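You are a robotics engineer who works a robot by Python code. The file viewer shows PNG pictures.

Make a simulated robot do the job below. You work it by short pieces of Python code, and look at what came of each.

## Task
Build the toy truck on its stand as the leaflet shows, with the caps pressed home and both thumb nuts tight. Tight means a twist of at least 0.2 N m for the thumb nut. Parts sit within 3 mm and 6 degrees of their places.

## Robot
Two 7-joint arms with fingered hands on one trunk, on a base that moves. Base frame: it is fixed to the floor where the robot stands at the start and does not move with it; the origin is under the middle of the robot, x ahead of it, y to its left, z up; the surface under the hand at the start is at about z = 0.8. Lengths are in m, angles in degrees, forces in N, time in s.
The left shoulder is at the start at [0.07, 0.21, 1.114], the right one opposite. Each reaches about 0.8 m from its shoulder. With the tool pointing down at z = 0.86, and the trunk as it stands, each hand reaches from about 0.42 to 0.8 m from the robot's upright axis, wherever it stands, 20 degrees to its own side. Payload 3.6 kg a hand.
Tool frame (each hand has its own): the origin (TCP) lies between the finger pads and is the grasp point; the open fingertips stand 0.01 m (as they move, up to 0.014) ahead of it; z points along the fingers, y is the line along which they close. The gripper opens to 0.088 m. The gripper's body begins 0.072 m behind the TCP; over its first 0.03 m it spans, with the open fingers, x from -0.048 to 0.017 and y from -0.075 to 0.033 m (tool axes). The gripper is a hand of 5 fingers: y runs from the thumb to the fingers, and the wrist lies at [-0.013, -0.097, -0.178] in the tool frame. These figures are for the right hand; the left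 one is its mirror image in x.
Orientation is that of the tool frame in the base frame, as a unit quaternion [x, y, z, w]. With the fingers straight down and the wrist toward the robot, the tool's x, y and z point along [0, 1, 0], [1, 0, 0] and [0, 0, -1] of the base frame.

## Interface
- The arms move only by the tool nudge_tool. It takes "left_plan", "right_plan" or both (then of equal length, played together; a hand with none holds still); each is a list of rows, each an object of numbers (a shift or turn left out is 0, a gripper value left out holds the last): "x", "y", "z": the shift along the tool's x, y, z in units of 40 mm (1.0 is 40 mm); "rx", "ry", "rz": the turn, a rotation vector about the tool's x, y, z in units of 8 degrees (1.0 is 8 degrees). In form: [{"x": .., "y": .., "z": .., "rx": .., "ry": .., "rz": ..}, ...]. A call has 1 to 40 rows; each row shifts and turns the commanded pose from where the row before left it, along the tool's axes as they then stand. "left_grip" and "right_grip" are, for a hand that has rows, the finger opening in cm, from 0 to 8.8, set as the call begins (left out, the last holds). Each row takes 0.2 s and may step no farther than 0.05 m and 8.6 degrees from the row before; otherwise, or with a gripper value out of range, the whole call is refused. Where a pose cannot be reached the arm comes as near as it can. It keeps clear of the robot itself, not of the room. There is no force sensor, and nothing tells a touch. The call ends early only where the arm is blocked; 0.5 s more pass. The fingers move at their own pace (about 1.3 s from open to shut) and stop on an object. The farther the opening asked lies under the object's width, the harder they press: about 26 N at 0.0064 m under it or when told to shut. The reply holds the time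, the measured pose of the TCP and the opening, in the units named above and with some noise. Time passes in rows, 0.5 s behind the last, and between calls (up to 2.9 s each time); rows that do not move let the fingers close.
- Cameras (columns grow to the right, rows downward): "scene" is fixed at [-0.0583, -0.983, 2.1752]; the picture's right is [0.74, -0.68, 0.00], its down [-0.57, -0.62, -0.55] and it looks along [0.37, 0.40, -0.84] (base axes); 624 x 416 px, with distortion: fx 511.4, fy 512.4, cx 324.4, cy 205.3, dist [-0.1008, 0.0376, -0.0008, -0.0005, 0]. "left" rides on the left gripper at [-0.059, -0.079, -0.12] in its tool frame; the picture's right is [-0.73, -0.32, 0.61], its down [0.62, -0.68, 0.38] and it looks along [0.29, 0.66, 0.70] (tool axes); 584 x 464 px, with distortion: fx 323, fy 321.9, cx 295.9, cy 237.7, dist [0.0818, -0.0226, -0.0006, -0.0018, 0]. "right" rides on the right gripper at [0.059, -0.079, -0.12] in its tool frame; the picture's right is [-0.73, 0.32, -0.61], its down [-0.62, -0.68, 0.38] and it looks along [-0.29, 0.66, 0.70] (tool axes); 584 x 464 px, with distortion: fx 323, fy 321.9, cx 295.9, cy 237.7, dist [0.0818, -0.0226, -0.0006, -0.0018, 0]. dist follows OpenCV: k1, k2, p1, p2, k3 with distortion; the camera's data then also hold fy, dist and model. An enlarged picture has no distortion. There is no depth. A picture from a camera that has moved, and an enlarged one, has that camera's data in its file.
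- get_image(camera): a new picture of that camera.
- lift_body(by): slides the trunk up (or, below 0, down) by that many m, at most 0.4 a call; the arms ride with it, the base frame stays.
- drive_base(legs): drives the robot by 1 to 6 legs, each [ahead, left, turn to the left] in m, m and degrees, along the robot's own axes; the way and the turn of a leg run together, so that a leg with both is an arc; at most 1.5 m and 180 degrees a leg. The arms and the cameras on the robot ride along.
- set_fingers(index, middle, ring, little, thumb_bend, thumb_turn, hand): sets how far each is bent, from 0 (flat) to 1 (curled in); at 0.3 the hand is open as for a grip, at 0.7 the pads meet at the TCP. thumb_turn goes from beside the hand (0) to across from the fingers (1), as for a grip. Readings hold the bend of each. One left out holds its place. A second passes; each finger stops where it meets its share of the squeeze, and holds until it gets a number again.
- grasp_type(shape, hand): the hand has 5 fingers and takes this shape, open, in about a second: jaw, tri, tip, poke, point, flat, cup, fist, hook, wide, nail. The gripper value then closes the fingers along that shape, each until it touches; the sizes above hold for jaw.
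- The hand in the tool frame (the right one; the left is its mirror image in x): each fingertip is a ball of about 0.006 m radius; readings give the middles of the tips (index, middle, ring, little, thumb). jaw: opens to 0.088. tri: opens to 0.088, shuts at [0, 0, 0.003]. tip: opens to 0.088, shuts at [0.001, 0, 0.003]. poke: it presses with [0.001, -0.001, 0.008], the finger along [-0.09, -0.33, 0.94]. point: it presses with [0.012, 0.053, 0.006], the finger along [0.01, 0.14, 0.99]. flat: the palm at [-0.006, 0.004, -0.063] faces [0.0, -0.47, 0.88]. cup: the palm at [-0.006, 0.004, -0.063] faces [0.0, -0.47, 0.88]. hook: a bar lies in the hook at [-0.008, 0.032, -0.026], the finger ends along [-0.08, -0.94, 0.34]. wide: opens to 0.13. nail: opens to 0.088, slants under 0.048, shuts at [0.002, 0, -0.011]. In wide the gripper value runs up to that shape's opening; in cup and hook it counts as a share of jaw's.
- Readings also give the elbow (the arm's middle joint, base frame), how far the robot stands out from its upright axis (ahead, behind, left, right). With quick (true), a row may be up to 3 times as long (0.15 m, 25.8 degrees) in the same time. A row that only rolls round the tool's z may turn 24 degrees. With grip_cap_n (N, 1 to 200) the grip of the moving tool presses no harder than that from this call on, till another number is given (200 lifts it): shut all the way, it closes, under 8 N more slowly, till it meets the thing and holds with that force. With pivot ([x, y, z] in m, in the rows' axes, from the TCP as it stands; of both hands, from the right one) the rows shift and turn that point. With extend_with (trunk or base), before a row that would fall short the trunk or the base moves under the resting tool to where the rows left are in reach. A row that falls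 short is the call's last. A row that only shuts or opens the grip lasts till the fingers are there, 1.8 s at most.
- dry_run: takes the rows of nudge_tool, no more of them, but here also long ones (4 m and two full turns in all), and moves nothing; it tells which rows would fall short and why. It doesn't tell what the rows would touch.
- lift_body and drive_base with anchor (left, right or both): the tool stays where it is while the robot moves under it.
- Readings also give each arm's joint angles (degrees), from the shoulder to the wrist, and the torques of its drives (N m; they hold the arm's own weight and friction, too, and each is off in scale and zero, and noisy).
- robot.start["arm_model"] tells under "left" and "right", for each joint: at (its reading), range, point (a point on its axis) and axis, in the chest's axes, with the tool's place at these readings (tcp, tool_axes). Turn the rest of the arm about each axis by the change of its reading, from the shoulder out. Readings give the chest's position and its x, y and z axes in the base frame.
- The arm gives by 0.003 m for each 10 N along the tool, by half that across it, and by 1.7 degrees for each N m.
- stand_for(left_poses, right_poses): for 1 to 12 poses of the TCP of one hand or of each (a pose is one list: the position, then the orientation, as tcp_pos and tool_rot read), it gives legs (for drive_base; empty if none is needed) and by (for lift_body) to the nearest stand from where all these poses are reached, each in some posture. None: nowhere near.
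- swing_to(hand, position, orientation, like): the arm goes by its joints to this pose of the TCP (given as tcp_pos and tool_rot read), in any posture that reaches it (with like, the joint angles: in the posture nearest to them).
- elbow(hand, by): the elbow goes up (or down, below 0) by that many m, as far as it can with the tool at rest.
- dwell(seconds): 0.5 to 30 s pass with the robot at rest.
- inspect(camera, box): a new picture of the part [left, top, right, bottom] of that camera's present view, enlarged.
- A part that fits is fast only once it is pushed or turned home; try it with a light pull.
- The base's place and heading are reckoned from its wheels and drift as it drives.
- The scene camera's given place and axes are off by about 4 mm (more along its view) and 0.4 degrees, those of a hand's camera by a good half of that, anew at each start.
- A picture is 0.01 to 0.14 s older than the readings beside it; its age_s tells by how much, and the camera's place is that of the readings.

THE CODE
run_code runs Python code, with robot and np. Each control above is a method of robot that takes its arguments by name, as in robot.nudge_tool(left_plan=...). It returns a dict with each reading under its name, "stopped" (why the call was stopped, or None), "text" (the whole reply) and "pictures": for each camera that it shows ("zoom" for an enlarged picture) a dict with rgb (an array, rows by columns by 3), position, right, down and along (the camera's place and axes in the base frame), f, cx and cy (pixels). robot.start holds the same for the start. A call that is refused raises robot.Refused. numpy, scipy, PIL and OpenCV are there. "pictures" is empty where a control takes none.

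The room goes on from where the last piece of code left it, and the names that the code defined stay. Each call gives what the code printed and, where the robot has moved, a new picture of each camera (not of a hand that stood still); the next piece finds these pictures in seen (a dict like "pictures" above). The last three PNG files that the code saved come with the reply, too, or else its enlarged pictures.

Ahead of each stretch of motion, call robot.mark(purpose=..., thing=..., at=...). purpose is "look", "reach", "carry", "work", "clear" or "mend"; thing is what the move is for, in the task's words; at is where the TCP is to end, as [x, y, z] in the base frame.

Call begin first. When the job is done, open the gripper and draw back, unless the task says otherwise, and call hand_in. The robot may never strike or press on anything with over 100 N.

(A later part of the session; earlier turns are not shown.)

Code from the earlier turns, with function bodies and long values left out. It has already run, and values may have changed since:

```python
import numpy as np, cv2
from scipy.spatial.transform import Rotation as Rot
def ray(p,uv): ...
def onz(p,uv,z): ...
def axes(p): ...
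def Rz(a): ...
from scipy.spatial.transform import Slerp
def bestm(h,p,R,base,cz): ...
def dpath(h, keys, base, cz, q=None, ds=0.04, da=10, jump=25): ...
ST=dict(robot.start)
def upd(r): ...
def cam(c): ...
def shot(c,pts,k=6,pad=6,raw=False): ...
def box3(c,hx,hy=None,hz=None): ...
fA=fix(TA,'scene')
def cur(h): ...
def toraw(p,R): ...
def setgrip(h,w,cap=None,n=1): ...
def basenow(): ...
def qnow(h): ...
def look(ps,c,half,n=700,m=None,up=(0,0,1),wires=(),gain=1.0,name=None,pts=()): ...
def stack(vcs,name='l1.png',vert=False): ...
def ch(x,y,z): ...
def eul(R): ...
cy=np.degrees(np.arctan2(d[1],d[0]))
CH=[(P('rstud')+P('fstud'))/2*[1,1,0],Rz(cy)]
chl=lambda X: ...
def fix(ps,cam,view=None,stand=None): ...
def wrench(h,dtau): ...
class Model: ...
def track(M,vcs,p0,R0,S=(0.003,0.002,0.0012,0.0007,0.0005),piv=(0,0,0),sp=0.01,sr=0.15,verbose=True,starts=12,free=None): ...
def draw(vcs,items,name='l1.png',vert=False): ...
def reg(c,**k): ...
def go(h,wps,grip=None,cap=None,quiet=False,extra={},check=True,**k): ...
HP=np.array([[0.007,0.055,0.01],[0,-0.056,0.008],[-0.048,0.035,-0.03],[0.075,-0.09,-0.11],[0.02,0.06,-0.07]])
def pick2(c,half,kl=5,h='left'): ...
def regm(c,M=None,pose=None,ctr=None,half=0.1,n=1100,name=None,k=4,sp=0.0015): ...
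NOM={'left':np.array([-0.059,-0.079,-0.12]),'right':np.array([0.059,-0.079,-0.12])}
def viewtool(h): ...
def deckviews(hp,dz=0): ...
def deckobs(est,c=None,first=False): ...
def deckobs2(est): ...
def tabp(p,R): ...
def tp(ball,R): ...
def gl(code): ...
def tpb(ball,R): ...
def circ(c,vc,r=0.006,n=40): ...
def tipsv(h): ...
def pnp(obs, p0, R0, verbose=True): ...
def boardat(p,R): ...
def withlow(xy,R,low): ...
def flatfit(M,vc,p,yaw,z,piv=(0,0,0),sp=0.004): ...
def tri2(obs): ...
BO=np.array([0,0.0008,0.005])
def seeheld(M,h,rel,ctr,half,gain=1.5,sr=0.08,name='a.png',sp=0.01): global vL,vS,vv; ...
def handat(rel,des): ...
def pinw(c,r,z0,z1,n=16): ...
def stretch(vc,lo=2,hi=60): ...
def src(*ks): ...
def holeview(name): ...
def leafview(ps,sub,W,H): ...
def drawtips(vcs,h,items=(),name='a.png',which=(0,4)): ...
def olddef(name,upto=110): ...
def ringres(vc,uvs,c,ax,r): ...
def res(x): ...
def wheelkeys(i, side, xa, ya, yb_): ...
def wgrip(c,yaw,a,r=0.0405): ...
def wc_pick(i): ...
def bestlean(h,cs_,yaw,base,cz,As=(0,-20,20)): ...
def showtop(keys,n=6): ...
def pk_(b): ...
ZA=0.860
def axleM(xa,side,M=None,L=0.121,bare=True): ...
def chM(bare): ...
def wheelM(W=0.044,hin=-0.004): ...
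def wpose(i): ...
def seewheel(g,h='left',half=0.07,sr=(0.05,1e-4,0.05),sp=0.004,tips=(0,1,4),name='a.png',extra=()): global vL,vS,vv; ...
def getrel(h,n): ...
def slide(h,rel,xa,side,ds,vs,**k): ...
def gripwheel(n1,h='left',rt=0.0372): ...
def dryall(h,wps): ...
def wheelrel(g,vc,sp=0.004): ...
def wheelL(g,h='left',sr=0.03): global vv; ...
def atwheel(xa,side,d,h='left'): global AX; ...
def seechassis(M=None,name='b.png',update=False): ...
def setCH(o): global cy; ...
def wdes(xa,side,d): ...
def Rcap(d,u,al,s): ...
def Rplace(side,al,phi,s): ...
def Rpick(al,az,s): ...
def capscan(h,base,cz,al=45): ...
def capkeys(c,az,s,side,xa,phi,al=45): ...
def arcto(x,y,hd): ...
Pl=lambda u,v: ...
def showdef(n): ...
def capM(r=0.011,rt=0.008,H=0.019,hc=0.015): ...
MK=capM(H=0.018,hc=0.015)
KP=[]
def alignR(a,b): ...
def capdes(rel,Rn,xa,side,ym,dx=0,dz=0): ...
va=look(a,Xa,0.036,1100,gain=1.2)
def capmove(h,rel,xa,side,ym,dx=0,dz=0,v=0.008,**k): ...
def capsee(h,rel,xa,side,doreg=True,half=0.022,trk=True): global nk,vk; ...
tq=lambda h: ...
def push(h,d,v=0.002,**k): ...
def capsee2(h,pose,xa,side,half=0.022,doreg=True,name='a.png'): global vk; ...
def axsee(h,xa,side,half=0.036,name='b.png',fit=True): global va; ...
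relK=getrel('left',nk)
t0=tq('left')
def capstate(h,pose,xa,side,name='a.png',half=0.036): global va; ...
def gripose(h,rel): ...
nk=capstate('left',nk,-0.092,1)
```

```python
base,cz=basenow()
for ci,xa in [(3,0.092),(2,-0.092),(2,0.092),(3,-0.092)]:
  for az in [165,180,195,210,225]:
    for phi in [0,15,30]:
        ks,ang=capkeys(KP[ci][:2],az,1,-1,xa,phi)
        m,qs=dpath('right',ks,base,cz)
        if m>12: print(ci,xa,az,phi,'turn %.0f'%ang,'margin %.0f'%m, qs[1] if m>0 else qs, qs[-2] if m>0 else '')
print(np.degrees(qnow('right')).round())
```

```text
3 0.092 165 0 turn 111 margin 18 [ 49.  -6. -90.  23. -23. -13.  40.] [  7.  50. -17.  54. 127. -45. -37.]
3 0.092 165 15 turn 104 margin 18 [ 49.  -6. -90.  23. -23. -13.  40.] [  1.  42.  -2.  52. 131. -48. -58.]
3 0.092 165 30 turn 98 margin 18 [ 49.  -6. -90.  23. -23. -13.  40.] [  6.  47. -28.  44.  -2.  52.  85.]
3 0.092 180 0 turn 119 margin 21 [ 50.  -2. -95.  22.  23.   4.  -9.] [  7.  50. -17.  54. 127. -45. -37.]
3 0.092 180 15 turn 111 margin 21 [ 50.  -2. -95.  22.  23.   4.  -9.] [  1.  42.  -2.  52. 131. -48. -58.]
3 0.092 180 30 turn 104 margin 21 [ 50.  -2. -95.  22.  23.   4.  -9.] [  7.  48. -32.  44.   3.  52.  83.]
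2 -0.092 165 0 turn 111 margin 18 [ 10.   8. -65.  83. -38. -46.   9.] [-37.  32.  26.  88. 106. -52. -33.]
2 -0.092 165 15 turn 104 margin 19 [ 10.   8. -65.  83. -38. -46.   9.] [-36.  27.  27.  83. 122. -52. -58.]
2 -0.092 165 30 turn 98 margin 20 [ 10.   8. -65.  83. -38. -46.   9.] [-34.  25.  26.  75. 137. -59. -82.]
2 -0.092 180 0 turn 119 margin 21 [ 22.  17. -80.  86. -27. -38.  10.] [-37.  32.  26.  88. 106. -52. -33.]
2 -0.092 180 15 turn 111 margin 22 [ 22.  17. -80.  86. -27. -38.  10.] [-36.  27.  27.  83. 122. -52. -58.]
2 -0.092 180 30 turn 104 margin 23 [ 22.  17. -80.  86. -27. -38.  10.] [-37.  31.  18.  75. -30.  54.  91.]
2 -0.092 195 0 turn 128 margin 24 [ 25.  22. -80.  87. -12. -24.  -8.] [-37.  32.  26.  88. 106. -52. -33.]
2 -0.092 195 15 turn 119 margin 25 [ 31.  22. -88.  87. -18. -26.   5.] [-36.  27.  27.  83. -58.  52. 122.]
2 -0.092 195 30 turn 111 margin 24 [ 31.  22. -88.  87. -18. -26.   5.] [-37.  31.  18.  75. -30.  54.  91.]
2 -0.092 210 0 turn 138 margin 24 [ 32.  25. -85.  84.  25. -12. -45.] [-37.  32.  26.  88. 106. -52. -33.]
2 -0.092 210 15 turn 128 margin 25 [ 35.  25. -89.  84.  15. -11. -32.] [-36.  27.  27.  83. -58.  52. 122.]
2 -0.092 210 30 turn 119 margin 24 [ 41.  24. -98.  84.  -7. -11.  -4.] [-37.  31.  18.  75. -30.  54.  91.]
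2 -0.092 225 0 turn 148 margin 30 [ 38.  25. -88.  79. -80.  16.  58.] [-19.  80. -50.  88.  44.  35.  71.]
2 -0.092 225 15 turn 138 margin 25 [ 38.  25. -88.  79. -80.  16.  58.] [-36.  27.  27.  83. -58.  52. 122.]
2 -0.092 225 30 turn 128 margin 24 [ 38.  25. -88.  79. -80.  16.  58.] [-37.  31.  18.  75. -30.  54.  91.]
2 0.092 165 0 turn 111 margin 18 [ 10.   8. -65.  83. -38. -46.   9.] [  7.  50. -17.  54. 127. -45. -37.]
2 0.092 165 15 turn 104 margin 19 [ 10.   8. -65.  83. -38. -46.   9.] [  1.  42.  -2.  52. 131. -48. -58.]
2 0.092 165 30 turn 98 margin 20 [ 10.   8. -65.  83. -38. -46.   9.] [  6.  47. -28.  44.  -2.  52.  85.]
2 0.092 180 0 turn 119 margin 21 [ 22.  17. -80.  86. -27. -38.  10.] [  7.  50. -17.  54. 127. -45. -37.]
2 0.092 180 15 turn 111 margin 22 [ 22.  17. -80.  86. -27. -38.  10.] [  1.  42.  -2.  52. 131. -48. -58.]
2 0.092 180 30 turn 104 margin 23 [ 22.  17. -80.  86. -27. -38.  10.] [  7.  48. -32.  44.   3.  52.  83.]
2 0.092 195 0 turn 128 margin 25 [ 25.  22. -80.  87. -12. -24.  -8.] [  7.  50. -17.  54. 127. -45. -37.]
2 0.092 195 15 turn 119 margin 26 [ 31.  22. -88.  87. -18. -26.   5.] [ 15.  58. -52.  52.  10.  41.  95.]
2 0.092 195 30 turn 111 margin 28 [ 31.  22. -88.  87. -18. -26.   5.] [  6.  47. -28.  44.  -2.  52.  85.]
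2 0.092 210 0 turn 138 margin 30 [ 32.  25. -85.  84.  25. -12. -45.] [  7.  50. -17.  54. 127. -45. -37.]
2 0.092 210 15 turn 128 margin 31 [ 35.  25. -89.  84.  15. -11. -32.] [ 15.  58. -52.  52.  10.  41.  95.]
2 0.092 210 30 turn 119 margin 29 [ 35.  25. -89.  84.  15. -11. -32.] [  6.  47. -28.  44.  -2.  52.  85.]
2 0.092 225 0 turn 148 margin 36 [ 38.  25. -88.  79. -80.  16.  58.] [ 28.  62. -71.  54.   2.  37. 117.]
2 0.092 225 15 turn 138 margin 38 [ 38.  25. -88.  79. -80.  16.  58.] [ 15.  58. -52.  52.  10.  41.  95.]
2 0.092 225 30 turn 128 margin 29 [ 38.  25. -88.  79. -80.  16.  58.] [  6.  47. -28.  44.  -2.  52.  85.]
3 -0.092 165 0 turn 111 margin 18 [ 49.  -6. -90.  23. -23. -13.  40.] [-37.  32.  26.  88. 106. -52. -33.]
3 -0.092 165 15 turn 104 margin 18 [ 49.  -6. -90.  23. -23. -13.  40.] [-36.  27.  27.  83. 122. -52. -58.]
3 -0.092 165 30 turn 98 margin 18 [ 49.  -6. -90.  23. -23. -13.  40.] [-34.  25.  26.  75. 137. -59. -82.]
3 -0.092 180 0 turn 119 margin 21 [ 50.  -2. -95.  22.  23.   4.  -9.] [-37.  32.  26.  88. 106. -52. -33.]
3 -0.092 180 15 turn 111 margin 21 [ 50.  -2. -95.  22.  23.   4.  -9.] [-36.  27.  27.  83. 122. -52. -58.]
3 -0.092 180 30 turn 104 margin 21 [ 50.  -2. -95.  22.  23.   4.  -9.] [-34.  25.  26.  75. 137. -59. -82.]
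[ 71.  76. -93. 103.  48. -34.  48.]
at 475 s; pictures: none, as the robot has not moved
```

```python
def camat(h,p,R):
    c=cam(h); Rc=cur(h)[1].T@axes(fix(c,h)); A=R@Rc
    d=dict(c); d.update(position=p+R@NOM[h],right=A[:,0],down=A[:,1],along=A[:,2]); return d
cL=cam('left'); RcL=cur('left')[1].T@axes(fix(cL,'left')); RcR=cur('right')[1].T@axes(fix(cam('right'),'right'))
def pj(h,p,R,P):
    A=R@(RcL if h=='left' else RcR); d=(np.array(P)-(p+R@NOM[h]))@A; return np.round(np.c_[296+323*d[:,0]/d[:,2],238+322*d[:,1]/d[:,2]]).astype(int).tolist()
PT=[(0.52,-0.22,0.96),(0.45,-0.2,0.96),(0.69,-0.03,0.81),(0.85,-0.03,1.05),(0.69,-0.46,0.81),(0.433,0.063,0.81),(0.669,0.051,0.81)]
for yaw,al,ph in [(-30,45,15),(-45,45,15),(-45,60,15),(-60,70,15),(-60,90,0),(-75,90,10)]:
    R=Rz(yaw)@Rplace(1,al,ph,-1); p=np.array([0.40,0.22,0.97])
    print(yaw,al,ph,pj('left',p,R,PT),'m %.0f'%bestm('left',p,R,base,cz))
print(HP.min(0),HP.max(0),len(HP))
```

```text
-30 45 15 [[426, 131], [468, 141], [268, 224], [194, 65], [387, 166], [372, 326], [240, 247]] m 35
-45 45 15 [[351, 126], [390, 133], [209, 231], [102, 67], [313, 162], [335, 315], [184, 259]] m 20
-45 60 15 [[371, 86], [414, 84], [248, 224], [121, 89], [345, 130], [377, 291], [228, 255]] m 37
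-60 70 15 [[307, 86], [346, 74], [223, 246], [57, 145], [292, 133], [366, 277], [211, 282]] m 34
-60 90 0 [[263, -31], [306, -63], [233, 188], [34, 136], [268, 25], [379, 195], [233, 229]] m 34
-75 90 10 [[243, 81], [275, 54], [230, 264], [39, 235], [251, 130], [369, 241], [232, 302]] m 40
[-0.048 -0.09  -0.11 ] [0.075 0.06  0.01 ] 5
at 475 s; pictures: none, as the robot has not moved
```

```python
RL=Rz(-45)@Rplace(1,60,15,-1); pL=np.array([0.40,0.22,0.97])
robot.mark(purpose='clear',thing='second red cap',at=[float(v) for v in toraw(pL,RL)[0]])
push('left',[0,-0.0025,0],v=0.003,grip=0.031,cap=200)
print(ST['left_fingertips'])
nk=capstate('left',nk,-0.092,1,name='b.png')
p0,R0=cur('left')
go('left',[(p0+[0,0.025,0.004],R0,0.012),(p0+[0,0.07,0.03],R0,0.03),(pL,RL,0.045)])
reg('left')
X=np.array([0.69,0.12,0.85])
a,b=pick2(X,0.1,kl=4); vv=[look(a,X,0.1,750,gain=1.3),look(b,X,0.1,750,gain=1.3)]; stack(vv,'a.png')
```

```text
left t 476.9 at [ 0.3935 -0.1478  0.8621] err mm [ 2.4 -1.8 -0.3] deg [0.02 0.13 0.04] grip 0.0317 q [-2.6, 8.3, -53.8, 89.6, -18.4, -15.6, 70.5] cz 1.3314
[[0.0004, 0.0213, 0.0037], [0.0073, -0.0036, -0.04], [0.0207, -0.0065, -0.0475], [0.0312, -0.006, -0.0527], [0.0008, -0.0231, 0.0019]]
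_tmp 170 leaflet points
reg left [ 0.33  2.31 -1.84 -0.1   0.06  0.05] cost 20.1
rim [-0.0917  0.1151  0.86  ] cap end [-0.0916  0.1282  0.8605] axis [ 0.01   1.    -0.005] sticks out 13.1 | hand [-0.091   0.1225  0.8615] cmd [-0.0906  0.1224  0.8624]
left t 480.4 at [0.4004 0.2189 0.9689] err mm [ 0.4 -1.1 -1.1] deg [ 0.14  0.02 -0.05] grip 0.0317 q [83.9, 58.2, -128.7, 89.0, -3.1, 41.7, 91.3] cz 1.3291
_tmp 226 leaflet points
reg left [-0.32  0.76 -0.48 -0.06  0.02  0.02] cost 5.5
at 480 s; pictures: scene, left, b.png, a.png
```

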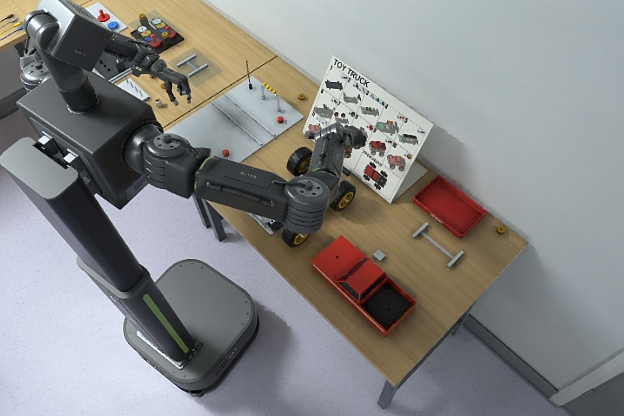

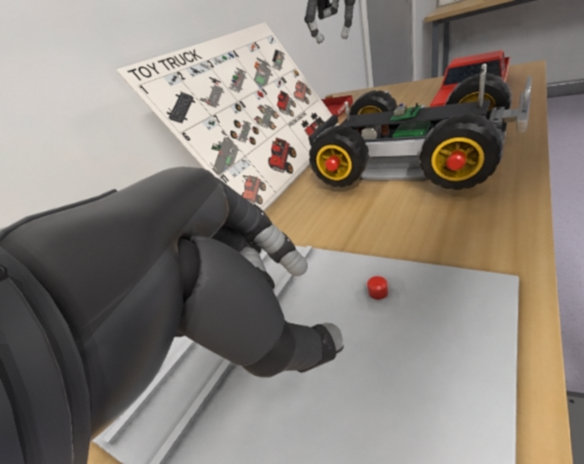

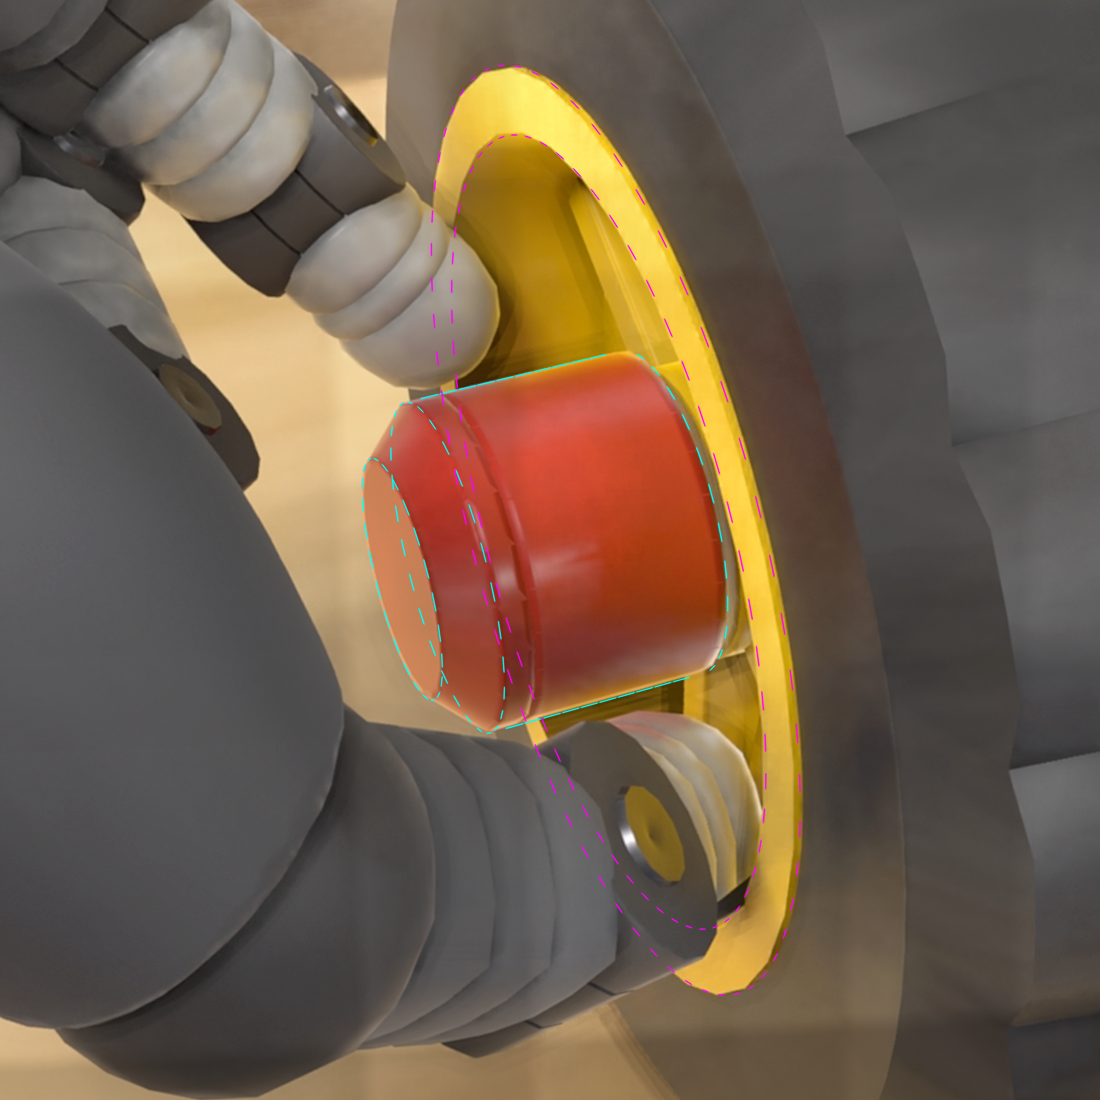

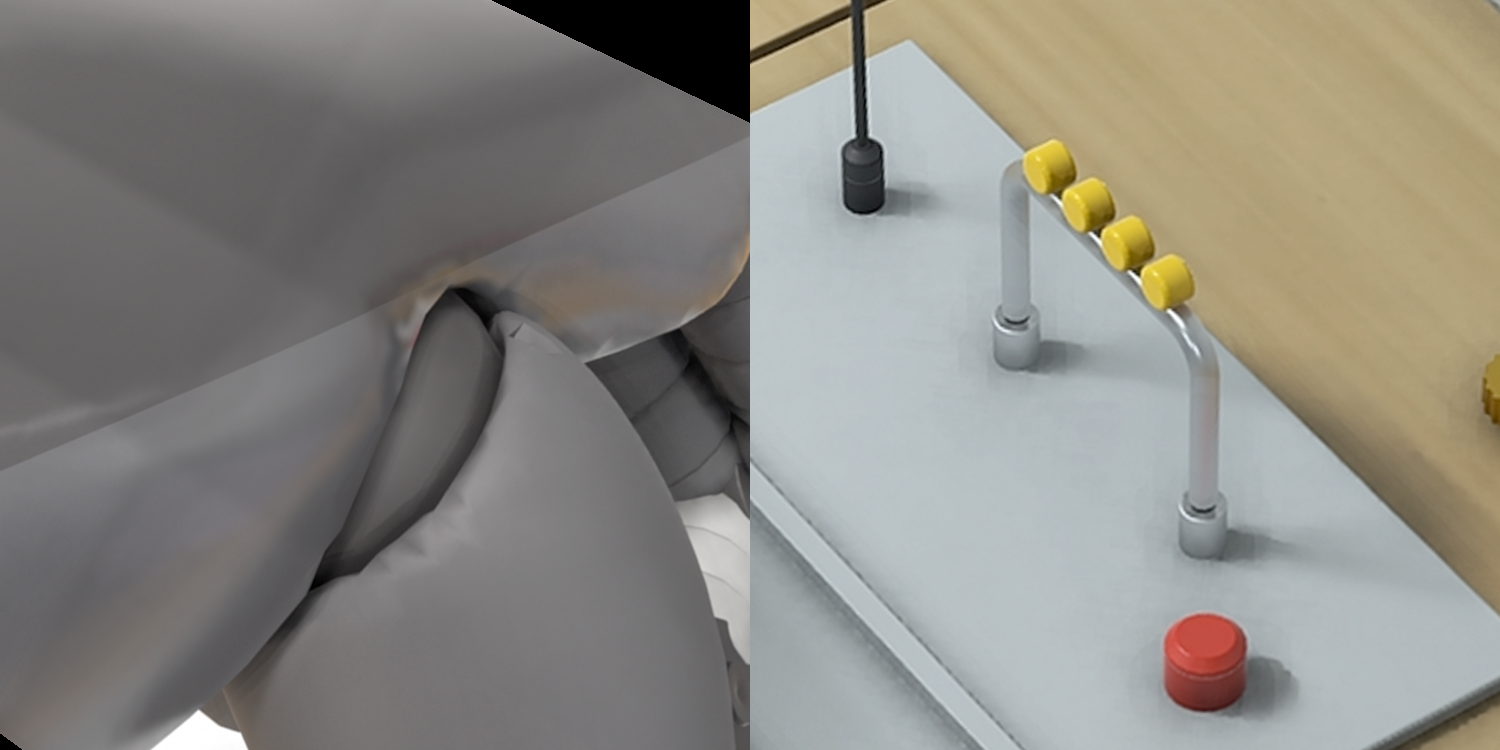

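```python
v=vv[1]
for nm,uv in [('near foot',(1202-750,540)),('far foot',(1017-750,351)),('antenna',(864-750,198)),('cap',(1205-750,678))]:
    print(nm,np.round(onz(v,np.array(uv,float),0.8043),4))
F1=onz(v,np.array((452.,540)),0.8043); F2=onz(v,np.array((267.,351)),0.8043)
def onplane(vc,uv,p,n):
    d=ray(vc,np.array(uv,float)); return vc['position']+d*((np.array(p)-vc['position'])@n)/(d@n)
e=(F2-F1)/np.linalg.norm(F2-F1); n_=np.cross(e,[0,0,1.])
for nm,uv in [('foot top',(452,507)),('bend',(450,345)),('lamp1',(418,282)),('lamp2',(378,243)),('lamp3',(339,205)),('lamp4',(300,167))]:
    print(nm,np.round(onplane(v,uv,F1,n_),4))
for az in [170,180,190]:
  Rk=Rpick(45,az,1); pk=np.r_[KP[3][:2],0.8133]-Rk@BO
  print(az,bestm('right',pk,Rk,base,cz),np.round(pk,4))
```

```text
near foot [0.6975 0.0942 0.8043]
far foot [0.6965 0.1826 0.8043]
antenna [0.6948 0.2583 0.8043]
cap [0.6694 0.0522 0.8043]
foot top [0.6975 0.0943 0.8169]
bend [0.6975 0.096  0.8766]
lamp1 [0.6973 0.1107 0.888 ]
lamp2 [0.6971 0.129  0.8878]
lamp3 [0.6969 0.1471 0.8875]
lamp4 [0.6967 0.1654 0.8873]
170 20.19773542061562 [0.665  0.0509 0.8168]
180 21.381664358626725 [0.665  0.0502 0.8168]
190 -99 [0.6652 0.0496 0.8168]
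at 480 s; pictures: none, as the robot has not moved
```

```python
Rk=Rpick(45,180,1); pk=np.r_[KP[3][:2],0.8133]-Rk@BO
p0,R0=cur('right'); Sx=Slerp([0,1],Rot.from_matrix([R0,Rk]))
hov=pk+[-0.012,0,0.026]
wps=[(np.array([0.60,-0.12,0.99]),Sx(0.6).as_matrix(),0.045),(np.array([0.632,0.045,0.895]),Rk,0.04),(hov,Rk,0.02)]
if dryall('right',wps+[(pk,Rk)]):
    robot.mark(purpose='reach',thing='third red cap',at=[float(v) for v in toraw(pk,Rk)[0]])
    upd(robot.grasp_type(shape='tip',hand='right'))
    go('right',wps,grip=0.034)
    print('viewtool',viewtool('right'),cur('right')[0],ST['right_fingertips'])
    X=KP[3]+[0,0,0.02]
    a,b=pick2(X,0.05,kl=4,h='right'); vv=[look(a,X,0.05,750,gain=1.4),look(b,X,0.05,750,gain=1.4)]
    T=drawtips(vv,'right',[(MK,KP[3],np.eye(3))])
```

```text
17 rows: every row is in reach | right fingertips at the last pose, as now bent (base frame): [[0.662, 0.067, 0.808], [0.673, 0.068, 0.819], [0.647, 0.041, 0.864], [0.651, 0.04, 0.874], [0.667, 0.024, 0.814]]
right t 485.9 at [0.6534 0.0512 0.841 ] err mm [ 0.4  1.  -1.8] deg [-0.2   0.08 -0.06] grip 0.034 q [53.8, 10.2, -97.8, 47.2, -10.2, -9.4, 27.8] cz 1.33
viewtool [0.6528 0.0497 0.8418] [0.653  0.0502 0.8428] [[-0.0002, 0.023, 0.0027], [-0.0065, -0.0041, -0.0382], [-0.0201, -0.0054, -0.0466], [-0.0301, -0.0069, -0.0519], [-0.0003, -0.0239, 0.002]]
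at 486 s; pictures: scene, right, a.png
```

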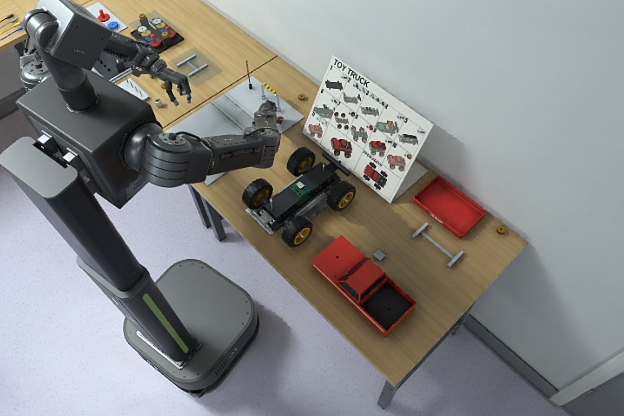

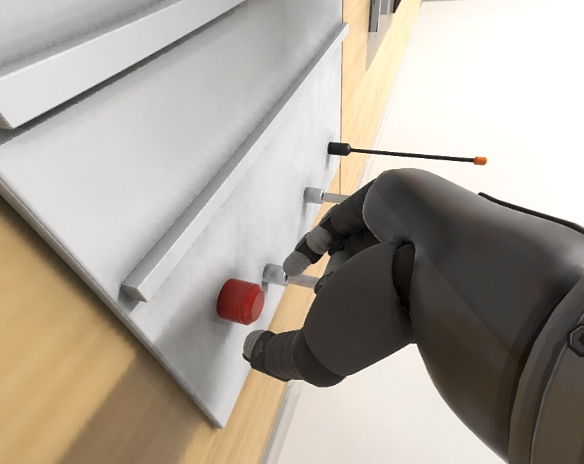

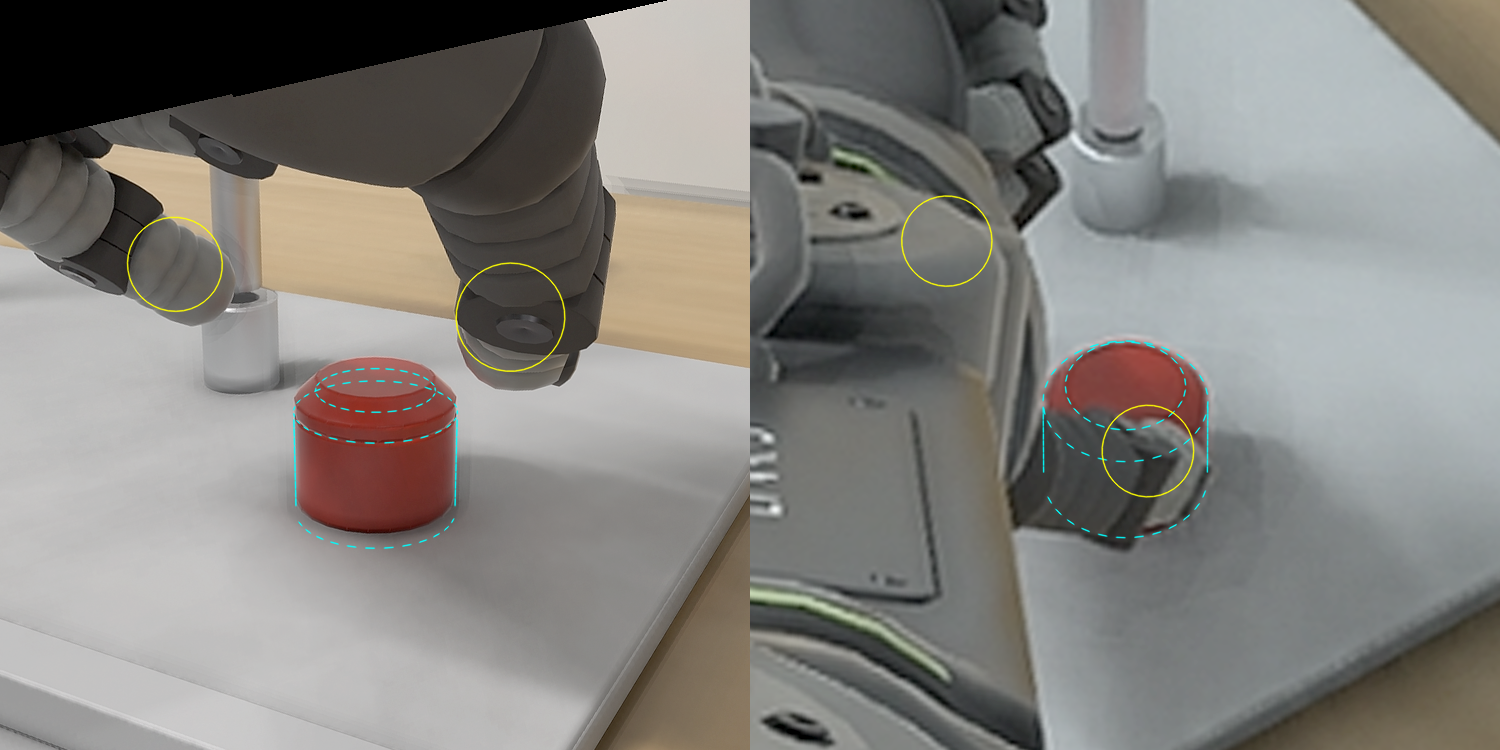

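```python
def cylM(M,c,r,z0,z1,top=True):
    M.tube((c[0],c[1],z0+0.001),(c[0],c[1],z1-0.001),r,8)
    if top: M.ring((c[0],c[1],z1),r,2,1,16)
    return M
MF=cylM(Model(),(0,0),0.006,0,0.0135)
sT=shot('scene',box3((0.69,0.15,0.82),0.02,0.12,0.02),k=6)
FE=[]
for c in [F1,F2]:
    v=look(fA if False else sT,c+[0,0,0.007],0.02,500,gain=1.2); 
    o=track(MF,[v],c,np.eye(3),sp=[0.002,0.002,1e-5],sr=1e-4,starts=8,S=(0.0012,0.0007,0.0005)); FE.append(o[0])
print(FE)
c=KP[3]
MM=Model().tube((*c[:2],c[2]+0.002),(*c[:2],c[2]+0.014),0.011,10).ring((*c[:2],c[2]+0.018),0.008,2,1,24).ring((*c[:2],c[2]+0.015),0.011,2,1,28)
for f in FE: cylM(MM,f,0.006,0.8043,0.8178,top=False)
I0=(np.zeros(3),np.eye(3))
regm('right',M=MM,pose=I0,ctr=np.array([0.685,0.1,0.815]),half=0.075,name='b.png',sp=0.002)
print('viewtool',viewtool('right'),cur('right')[0])
```

```text
track dp [0.8 0.2 0. ] +- [0.3 0.5 0. ] drot [0. 0. 0.] +- [0. 0. 0.] score [0.42]
track dp [ 0.3 -0.4 -0. ] +- [0.4 0.6 0. ] drot [0. 0. 0.] +- [0. 0. 0.] score [0.4]
[array([0.6983, 0.0943, 0.8043]), array([0.6968, 0.1822, 0.8043])]
regm right moved [-1.09 -0.55 -1.42] [ 0.01 -0.01 -0.04]
viewtool [0.6517 0.0492 0.8403] [0.653  0.0502 0.8428]
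at 486 s; pictures: b.png
```

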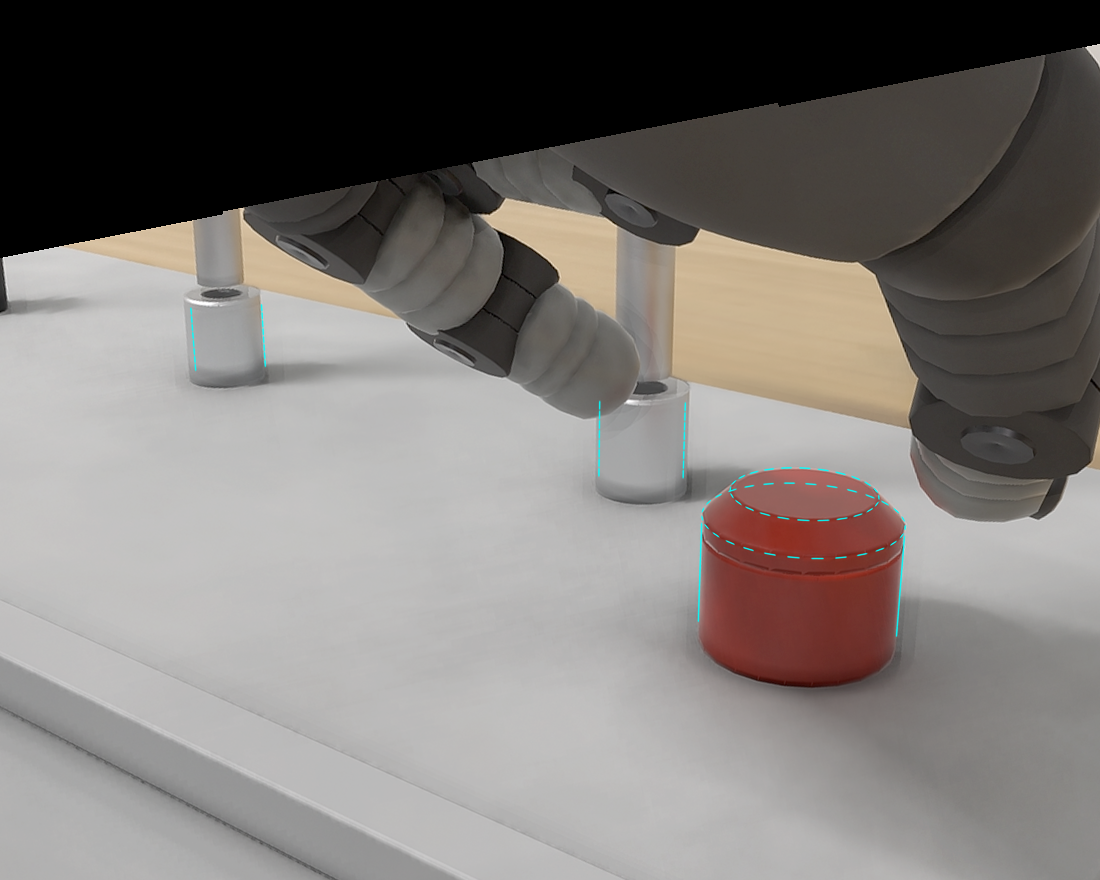

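```python
BOR=np.array([0.0005,0.0,0.005])
off=cur('right')[0]-viewtool('right')
pk=np.r_[KP[3][:2],0.8135]-Rk@BOR+off+[0.0005,0,0]
go('right',[(pk+[-0.003,0,0.008],Rk,0.01),(pk,Rk,0.006)])
regm('right',M=MM,pose=I0,ctr=np.array([0.685,0.1,0.815]),half=0.075,name='b.png',sp=0.002)
print('viewtool',viewtool('right'),cur('right')[0])
X=KP[3]+[0,0,0.012]
a,b=pick2(X,0.04,kl=4,h='right'); vv=[look(a,X,0.04,750,gain=1.4),look(shot('scene',box3(X+[0,0.02,0.03],0.06)),X+[0,0.02,0.03],0.06,750,gain=1.4)]
T=drawtips(vv,'right',[(MK,KP[3],np.eye(3))]); print(T[[0,4]].mean(0)-KP[3],ST['right_fingertips'])
```

```text
right t 488.0 at [0.667  0.053  0.8174] err mm [-0.3  0.9 -2.5] deg [-0.1   0.08 -0.02] grip 0.034 q [48.3, -0.2, -82.9, 24.2, -24.7, 3.6, 27.4] cz 1.3323
regm right moved [-0.13  0.69 -1.16] [ 0.01 -0.01 -0.05]
viewtool [0.6656 0.0512 0.8179] [0.6673 0.0521 0.8199]
[-0.0011 -0.0003  0.0121] [[-0.0002, 0.023, 0.0027], [-0.0065, -0.0041, -0.0382], [-0.0201, -0.0054, -0.0466], [-0.0301, -0.0069, -0.0519], [-0.0003, -0.0239, 0.002]]
at 488 s; pictures: scene, right, b.png, a.png
```

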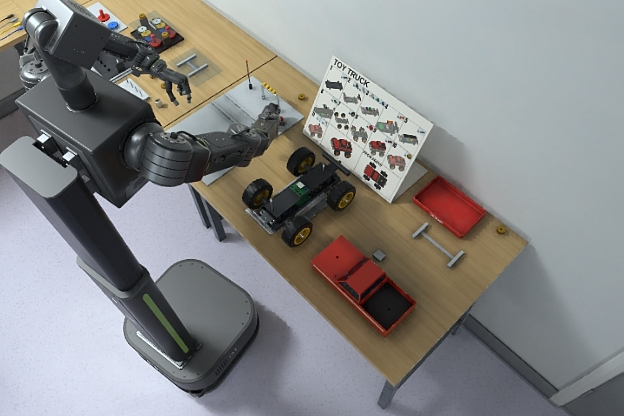

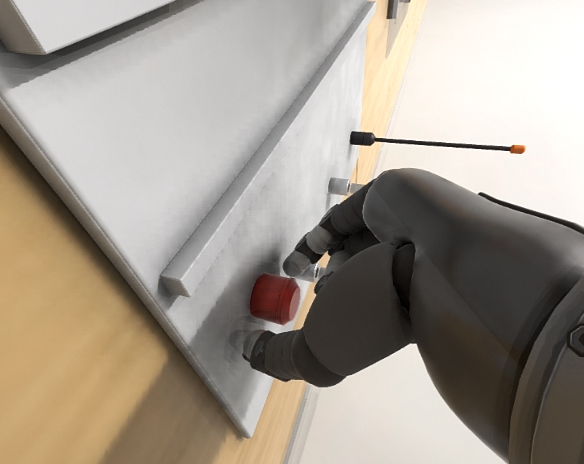

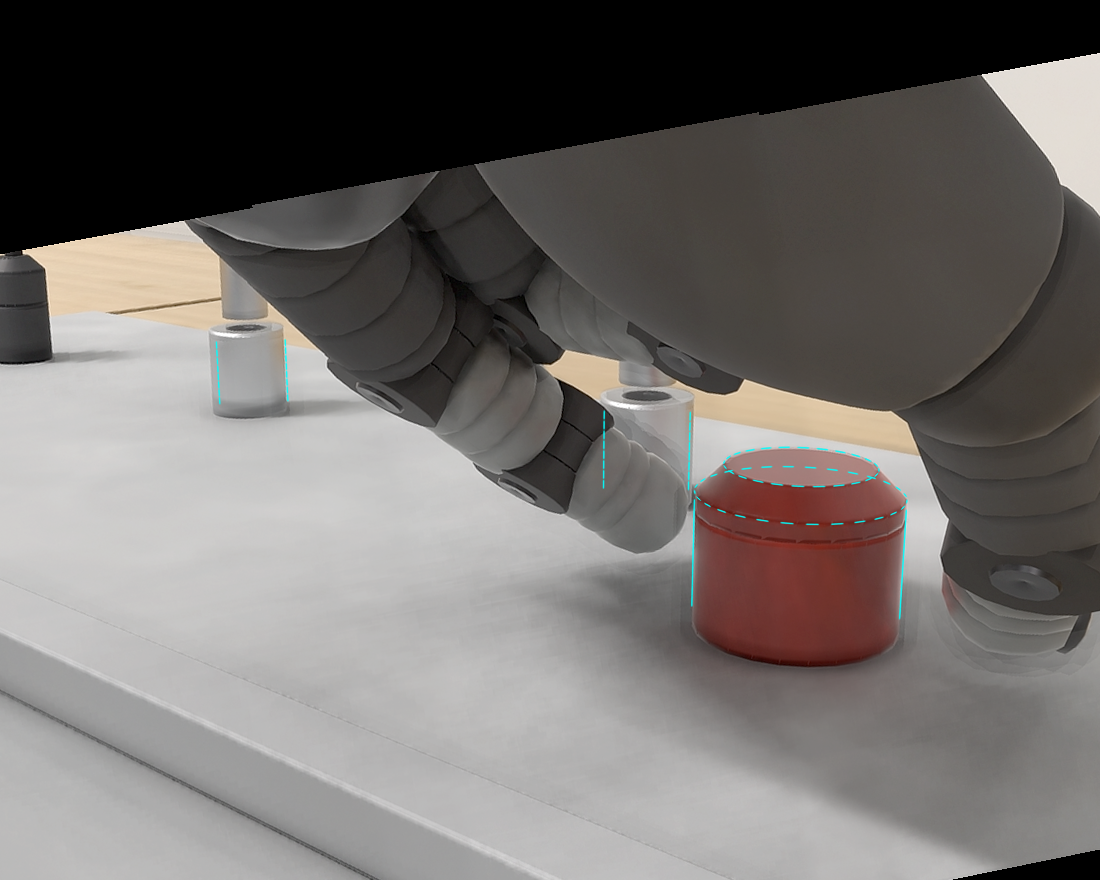

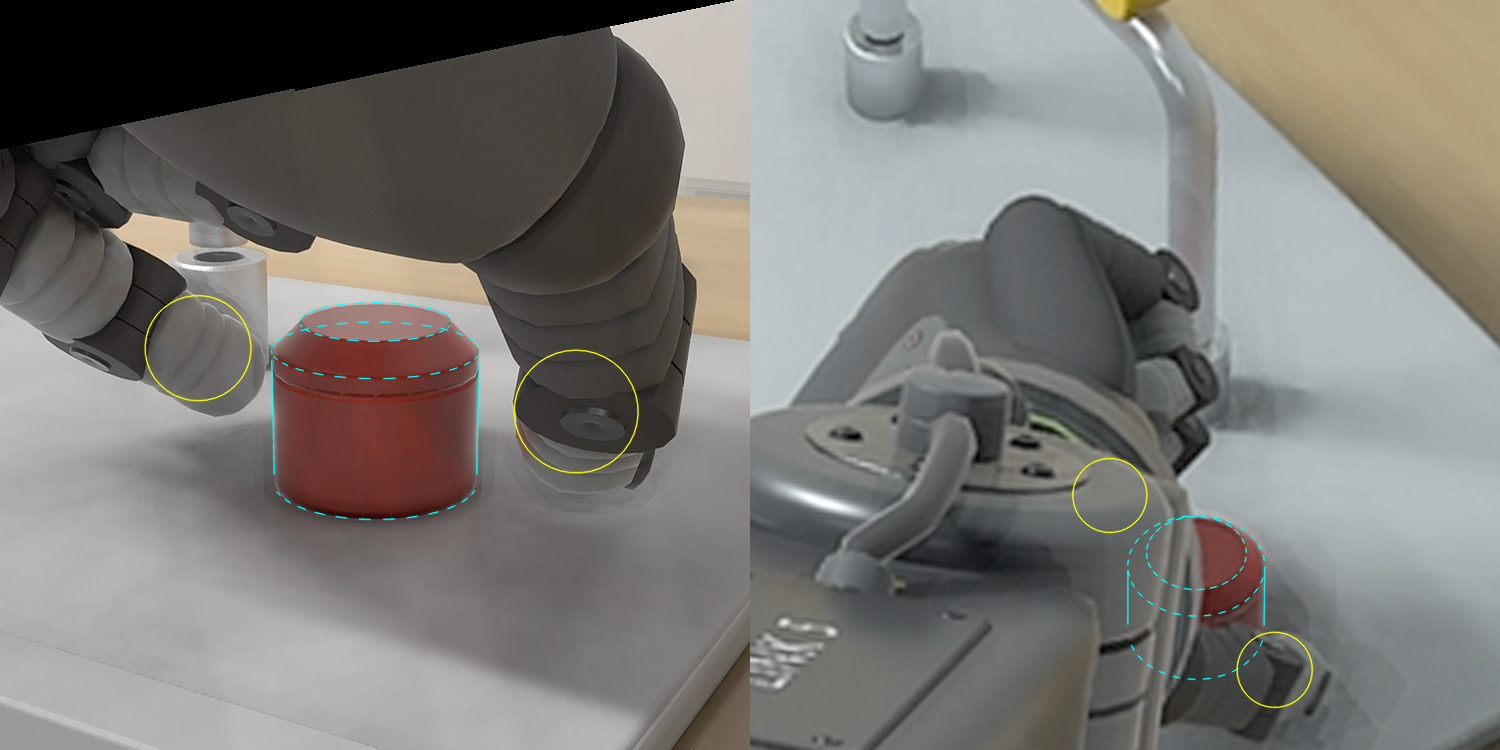

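```python
p0,R0=cur('right')
go('right',[(p0+[0,0.0003,-0.001],R0,0.001)],grip=0.0,cap=14,check=False,win=0.1)
setgrip('right',0.0,cap=14) if ST['right_opening']>0.02 else None if 'right_opening' in ST else None
```

```text
right t 489.9 at [0.6668 0.0526 0.8172] err mm [-0.5  0.2 -1.7] deg [-0.1   0.08 -0.02] grip 0.0166 q [48.2, -0.2, -82.6, 24.2, -24.7, 3.7, 27.2] cz 1.3323
Traceback (most recent call last):
  File "code252", line 3, in <module>
    setgrip('right',0.0,cap=14) if ST['right_opening']>0.02 else None if 'right_opening' in ST else None
                                   ~~^^^^^^^^^^^^^^^^^
KeyError: 'right_opening'
at 490 s; pictures: scene, right
```

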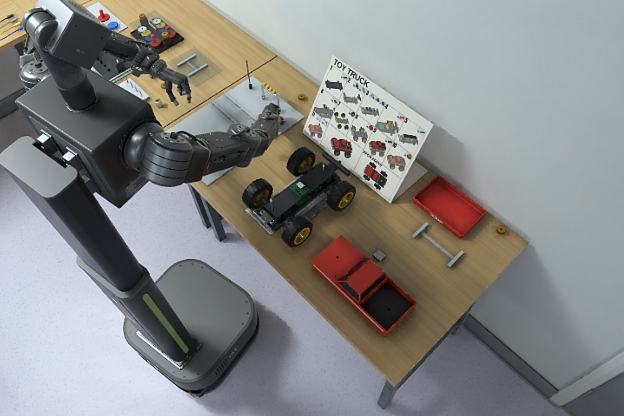

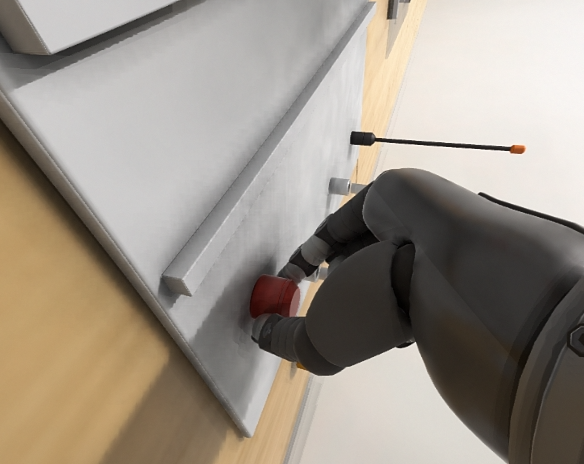

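```python
print([k for k in ST if k.startswith('right')]); print(ST['right_fingertips'])
regm('right',M=MM,pose=I0,ctr=np.array([0.685,0.1,0.815]),half=0.075,sp=0.002)
X=KP[3]+[0,0,0.009]
vv=[look(shot('right',box3(X,0.028),k=5),X,0.03,900,gain=1.4)]
o=track(MK,vv,KP[3],np.eye(3),piv=(0,0,0.009),sr=0.03,sp=0.001,starts=8,S=(0.0012,0.0007,0.0005,0.0003))
T=drawtips(vv,'right',[(MK,*o)],'a.png'); relK=getrel('right',o); print(relK[0],relK[1][:,2])
oc=seechassis()
print(CH[0],cy,oc[0],eul(oc[1]))
```

```text
['right_tcp_pos', 'right_tool_rot', 'right_grip_width', 'right_shape', 'right_bend', 'right_fingertips', 'right_joint angles', 'right_joint torques', 'right_elbow', "right joints allow a turn about the tool's z of", 'right hand out of reach, approached as far as the arm can']
[[0.0002, 0.0125, 0.0024], [-0.0071, -0.0027, -0.0468], [-0.0206, -0.006, -0.0525], [-0.0304, -0.0066, -0.057], [-0.0003, -0.0155, 0.0017]]
regm right moved [ 1.59  3.04 -1.66] [ 0.01 -0.01 -0.09]
track dp [ 0.5  0.2 -0.1] +- [1.2 0.8 0.5] drot [-0.9  0.3 -0. ] +- [1.3 1.3 3.4] score [0.51]
[ 0.0078 -0.0019  0.0104] [-0.7112  0.016  -0.7028]
track dp [0.1 0.6 0. ] +- [0.1 0.1 0. ] drot [-0.   0.  -0.3] +- [0.  0.  0.1] score [0.59]
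[ 0.4839 -0.2668  0.    ] 1.0093971305939509 [ 0.484  -0.2662  0.    ] [-0.    0.    0.76]
at 490 s; pictures: a.png, b.png
```

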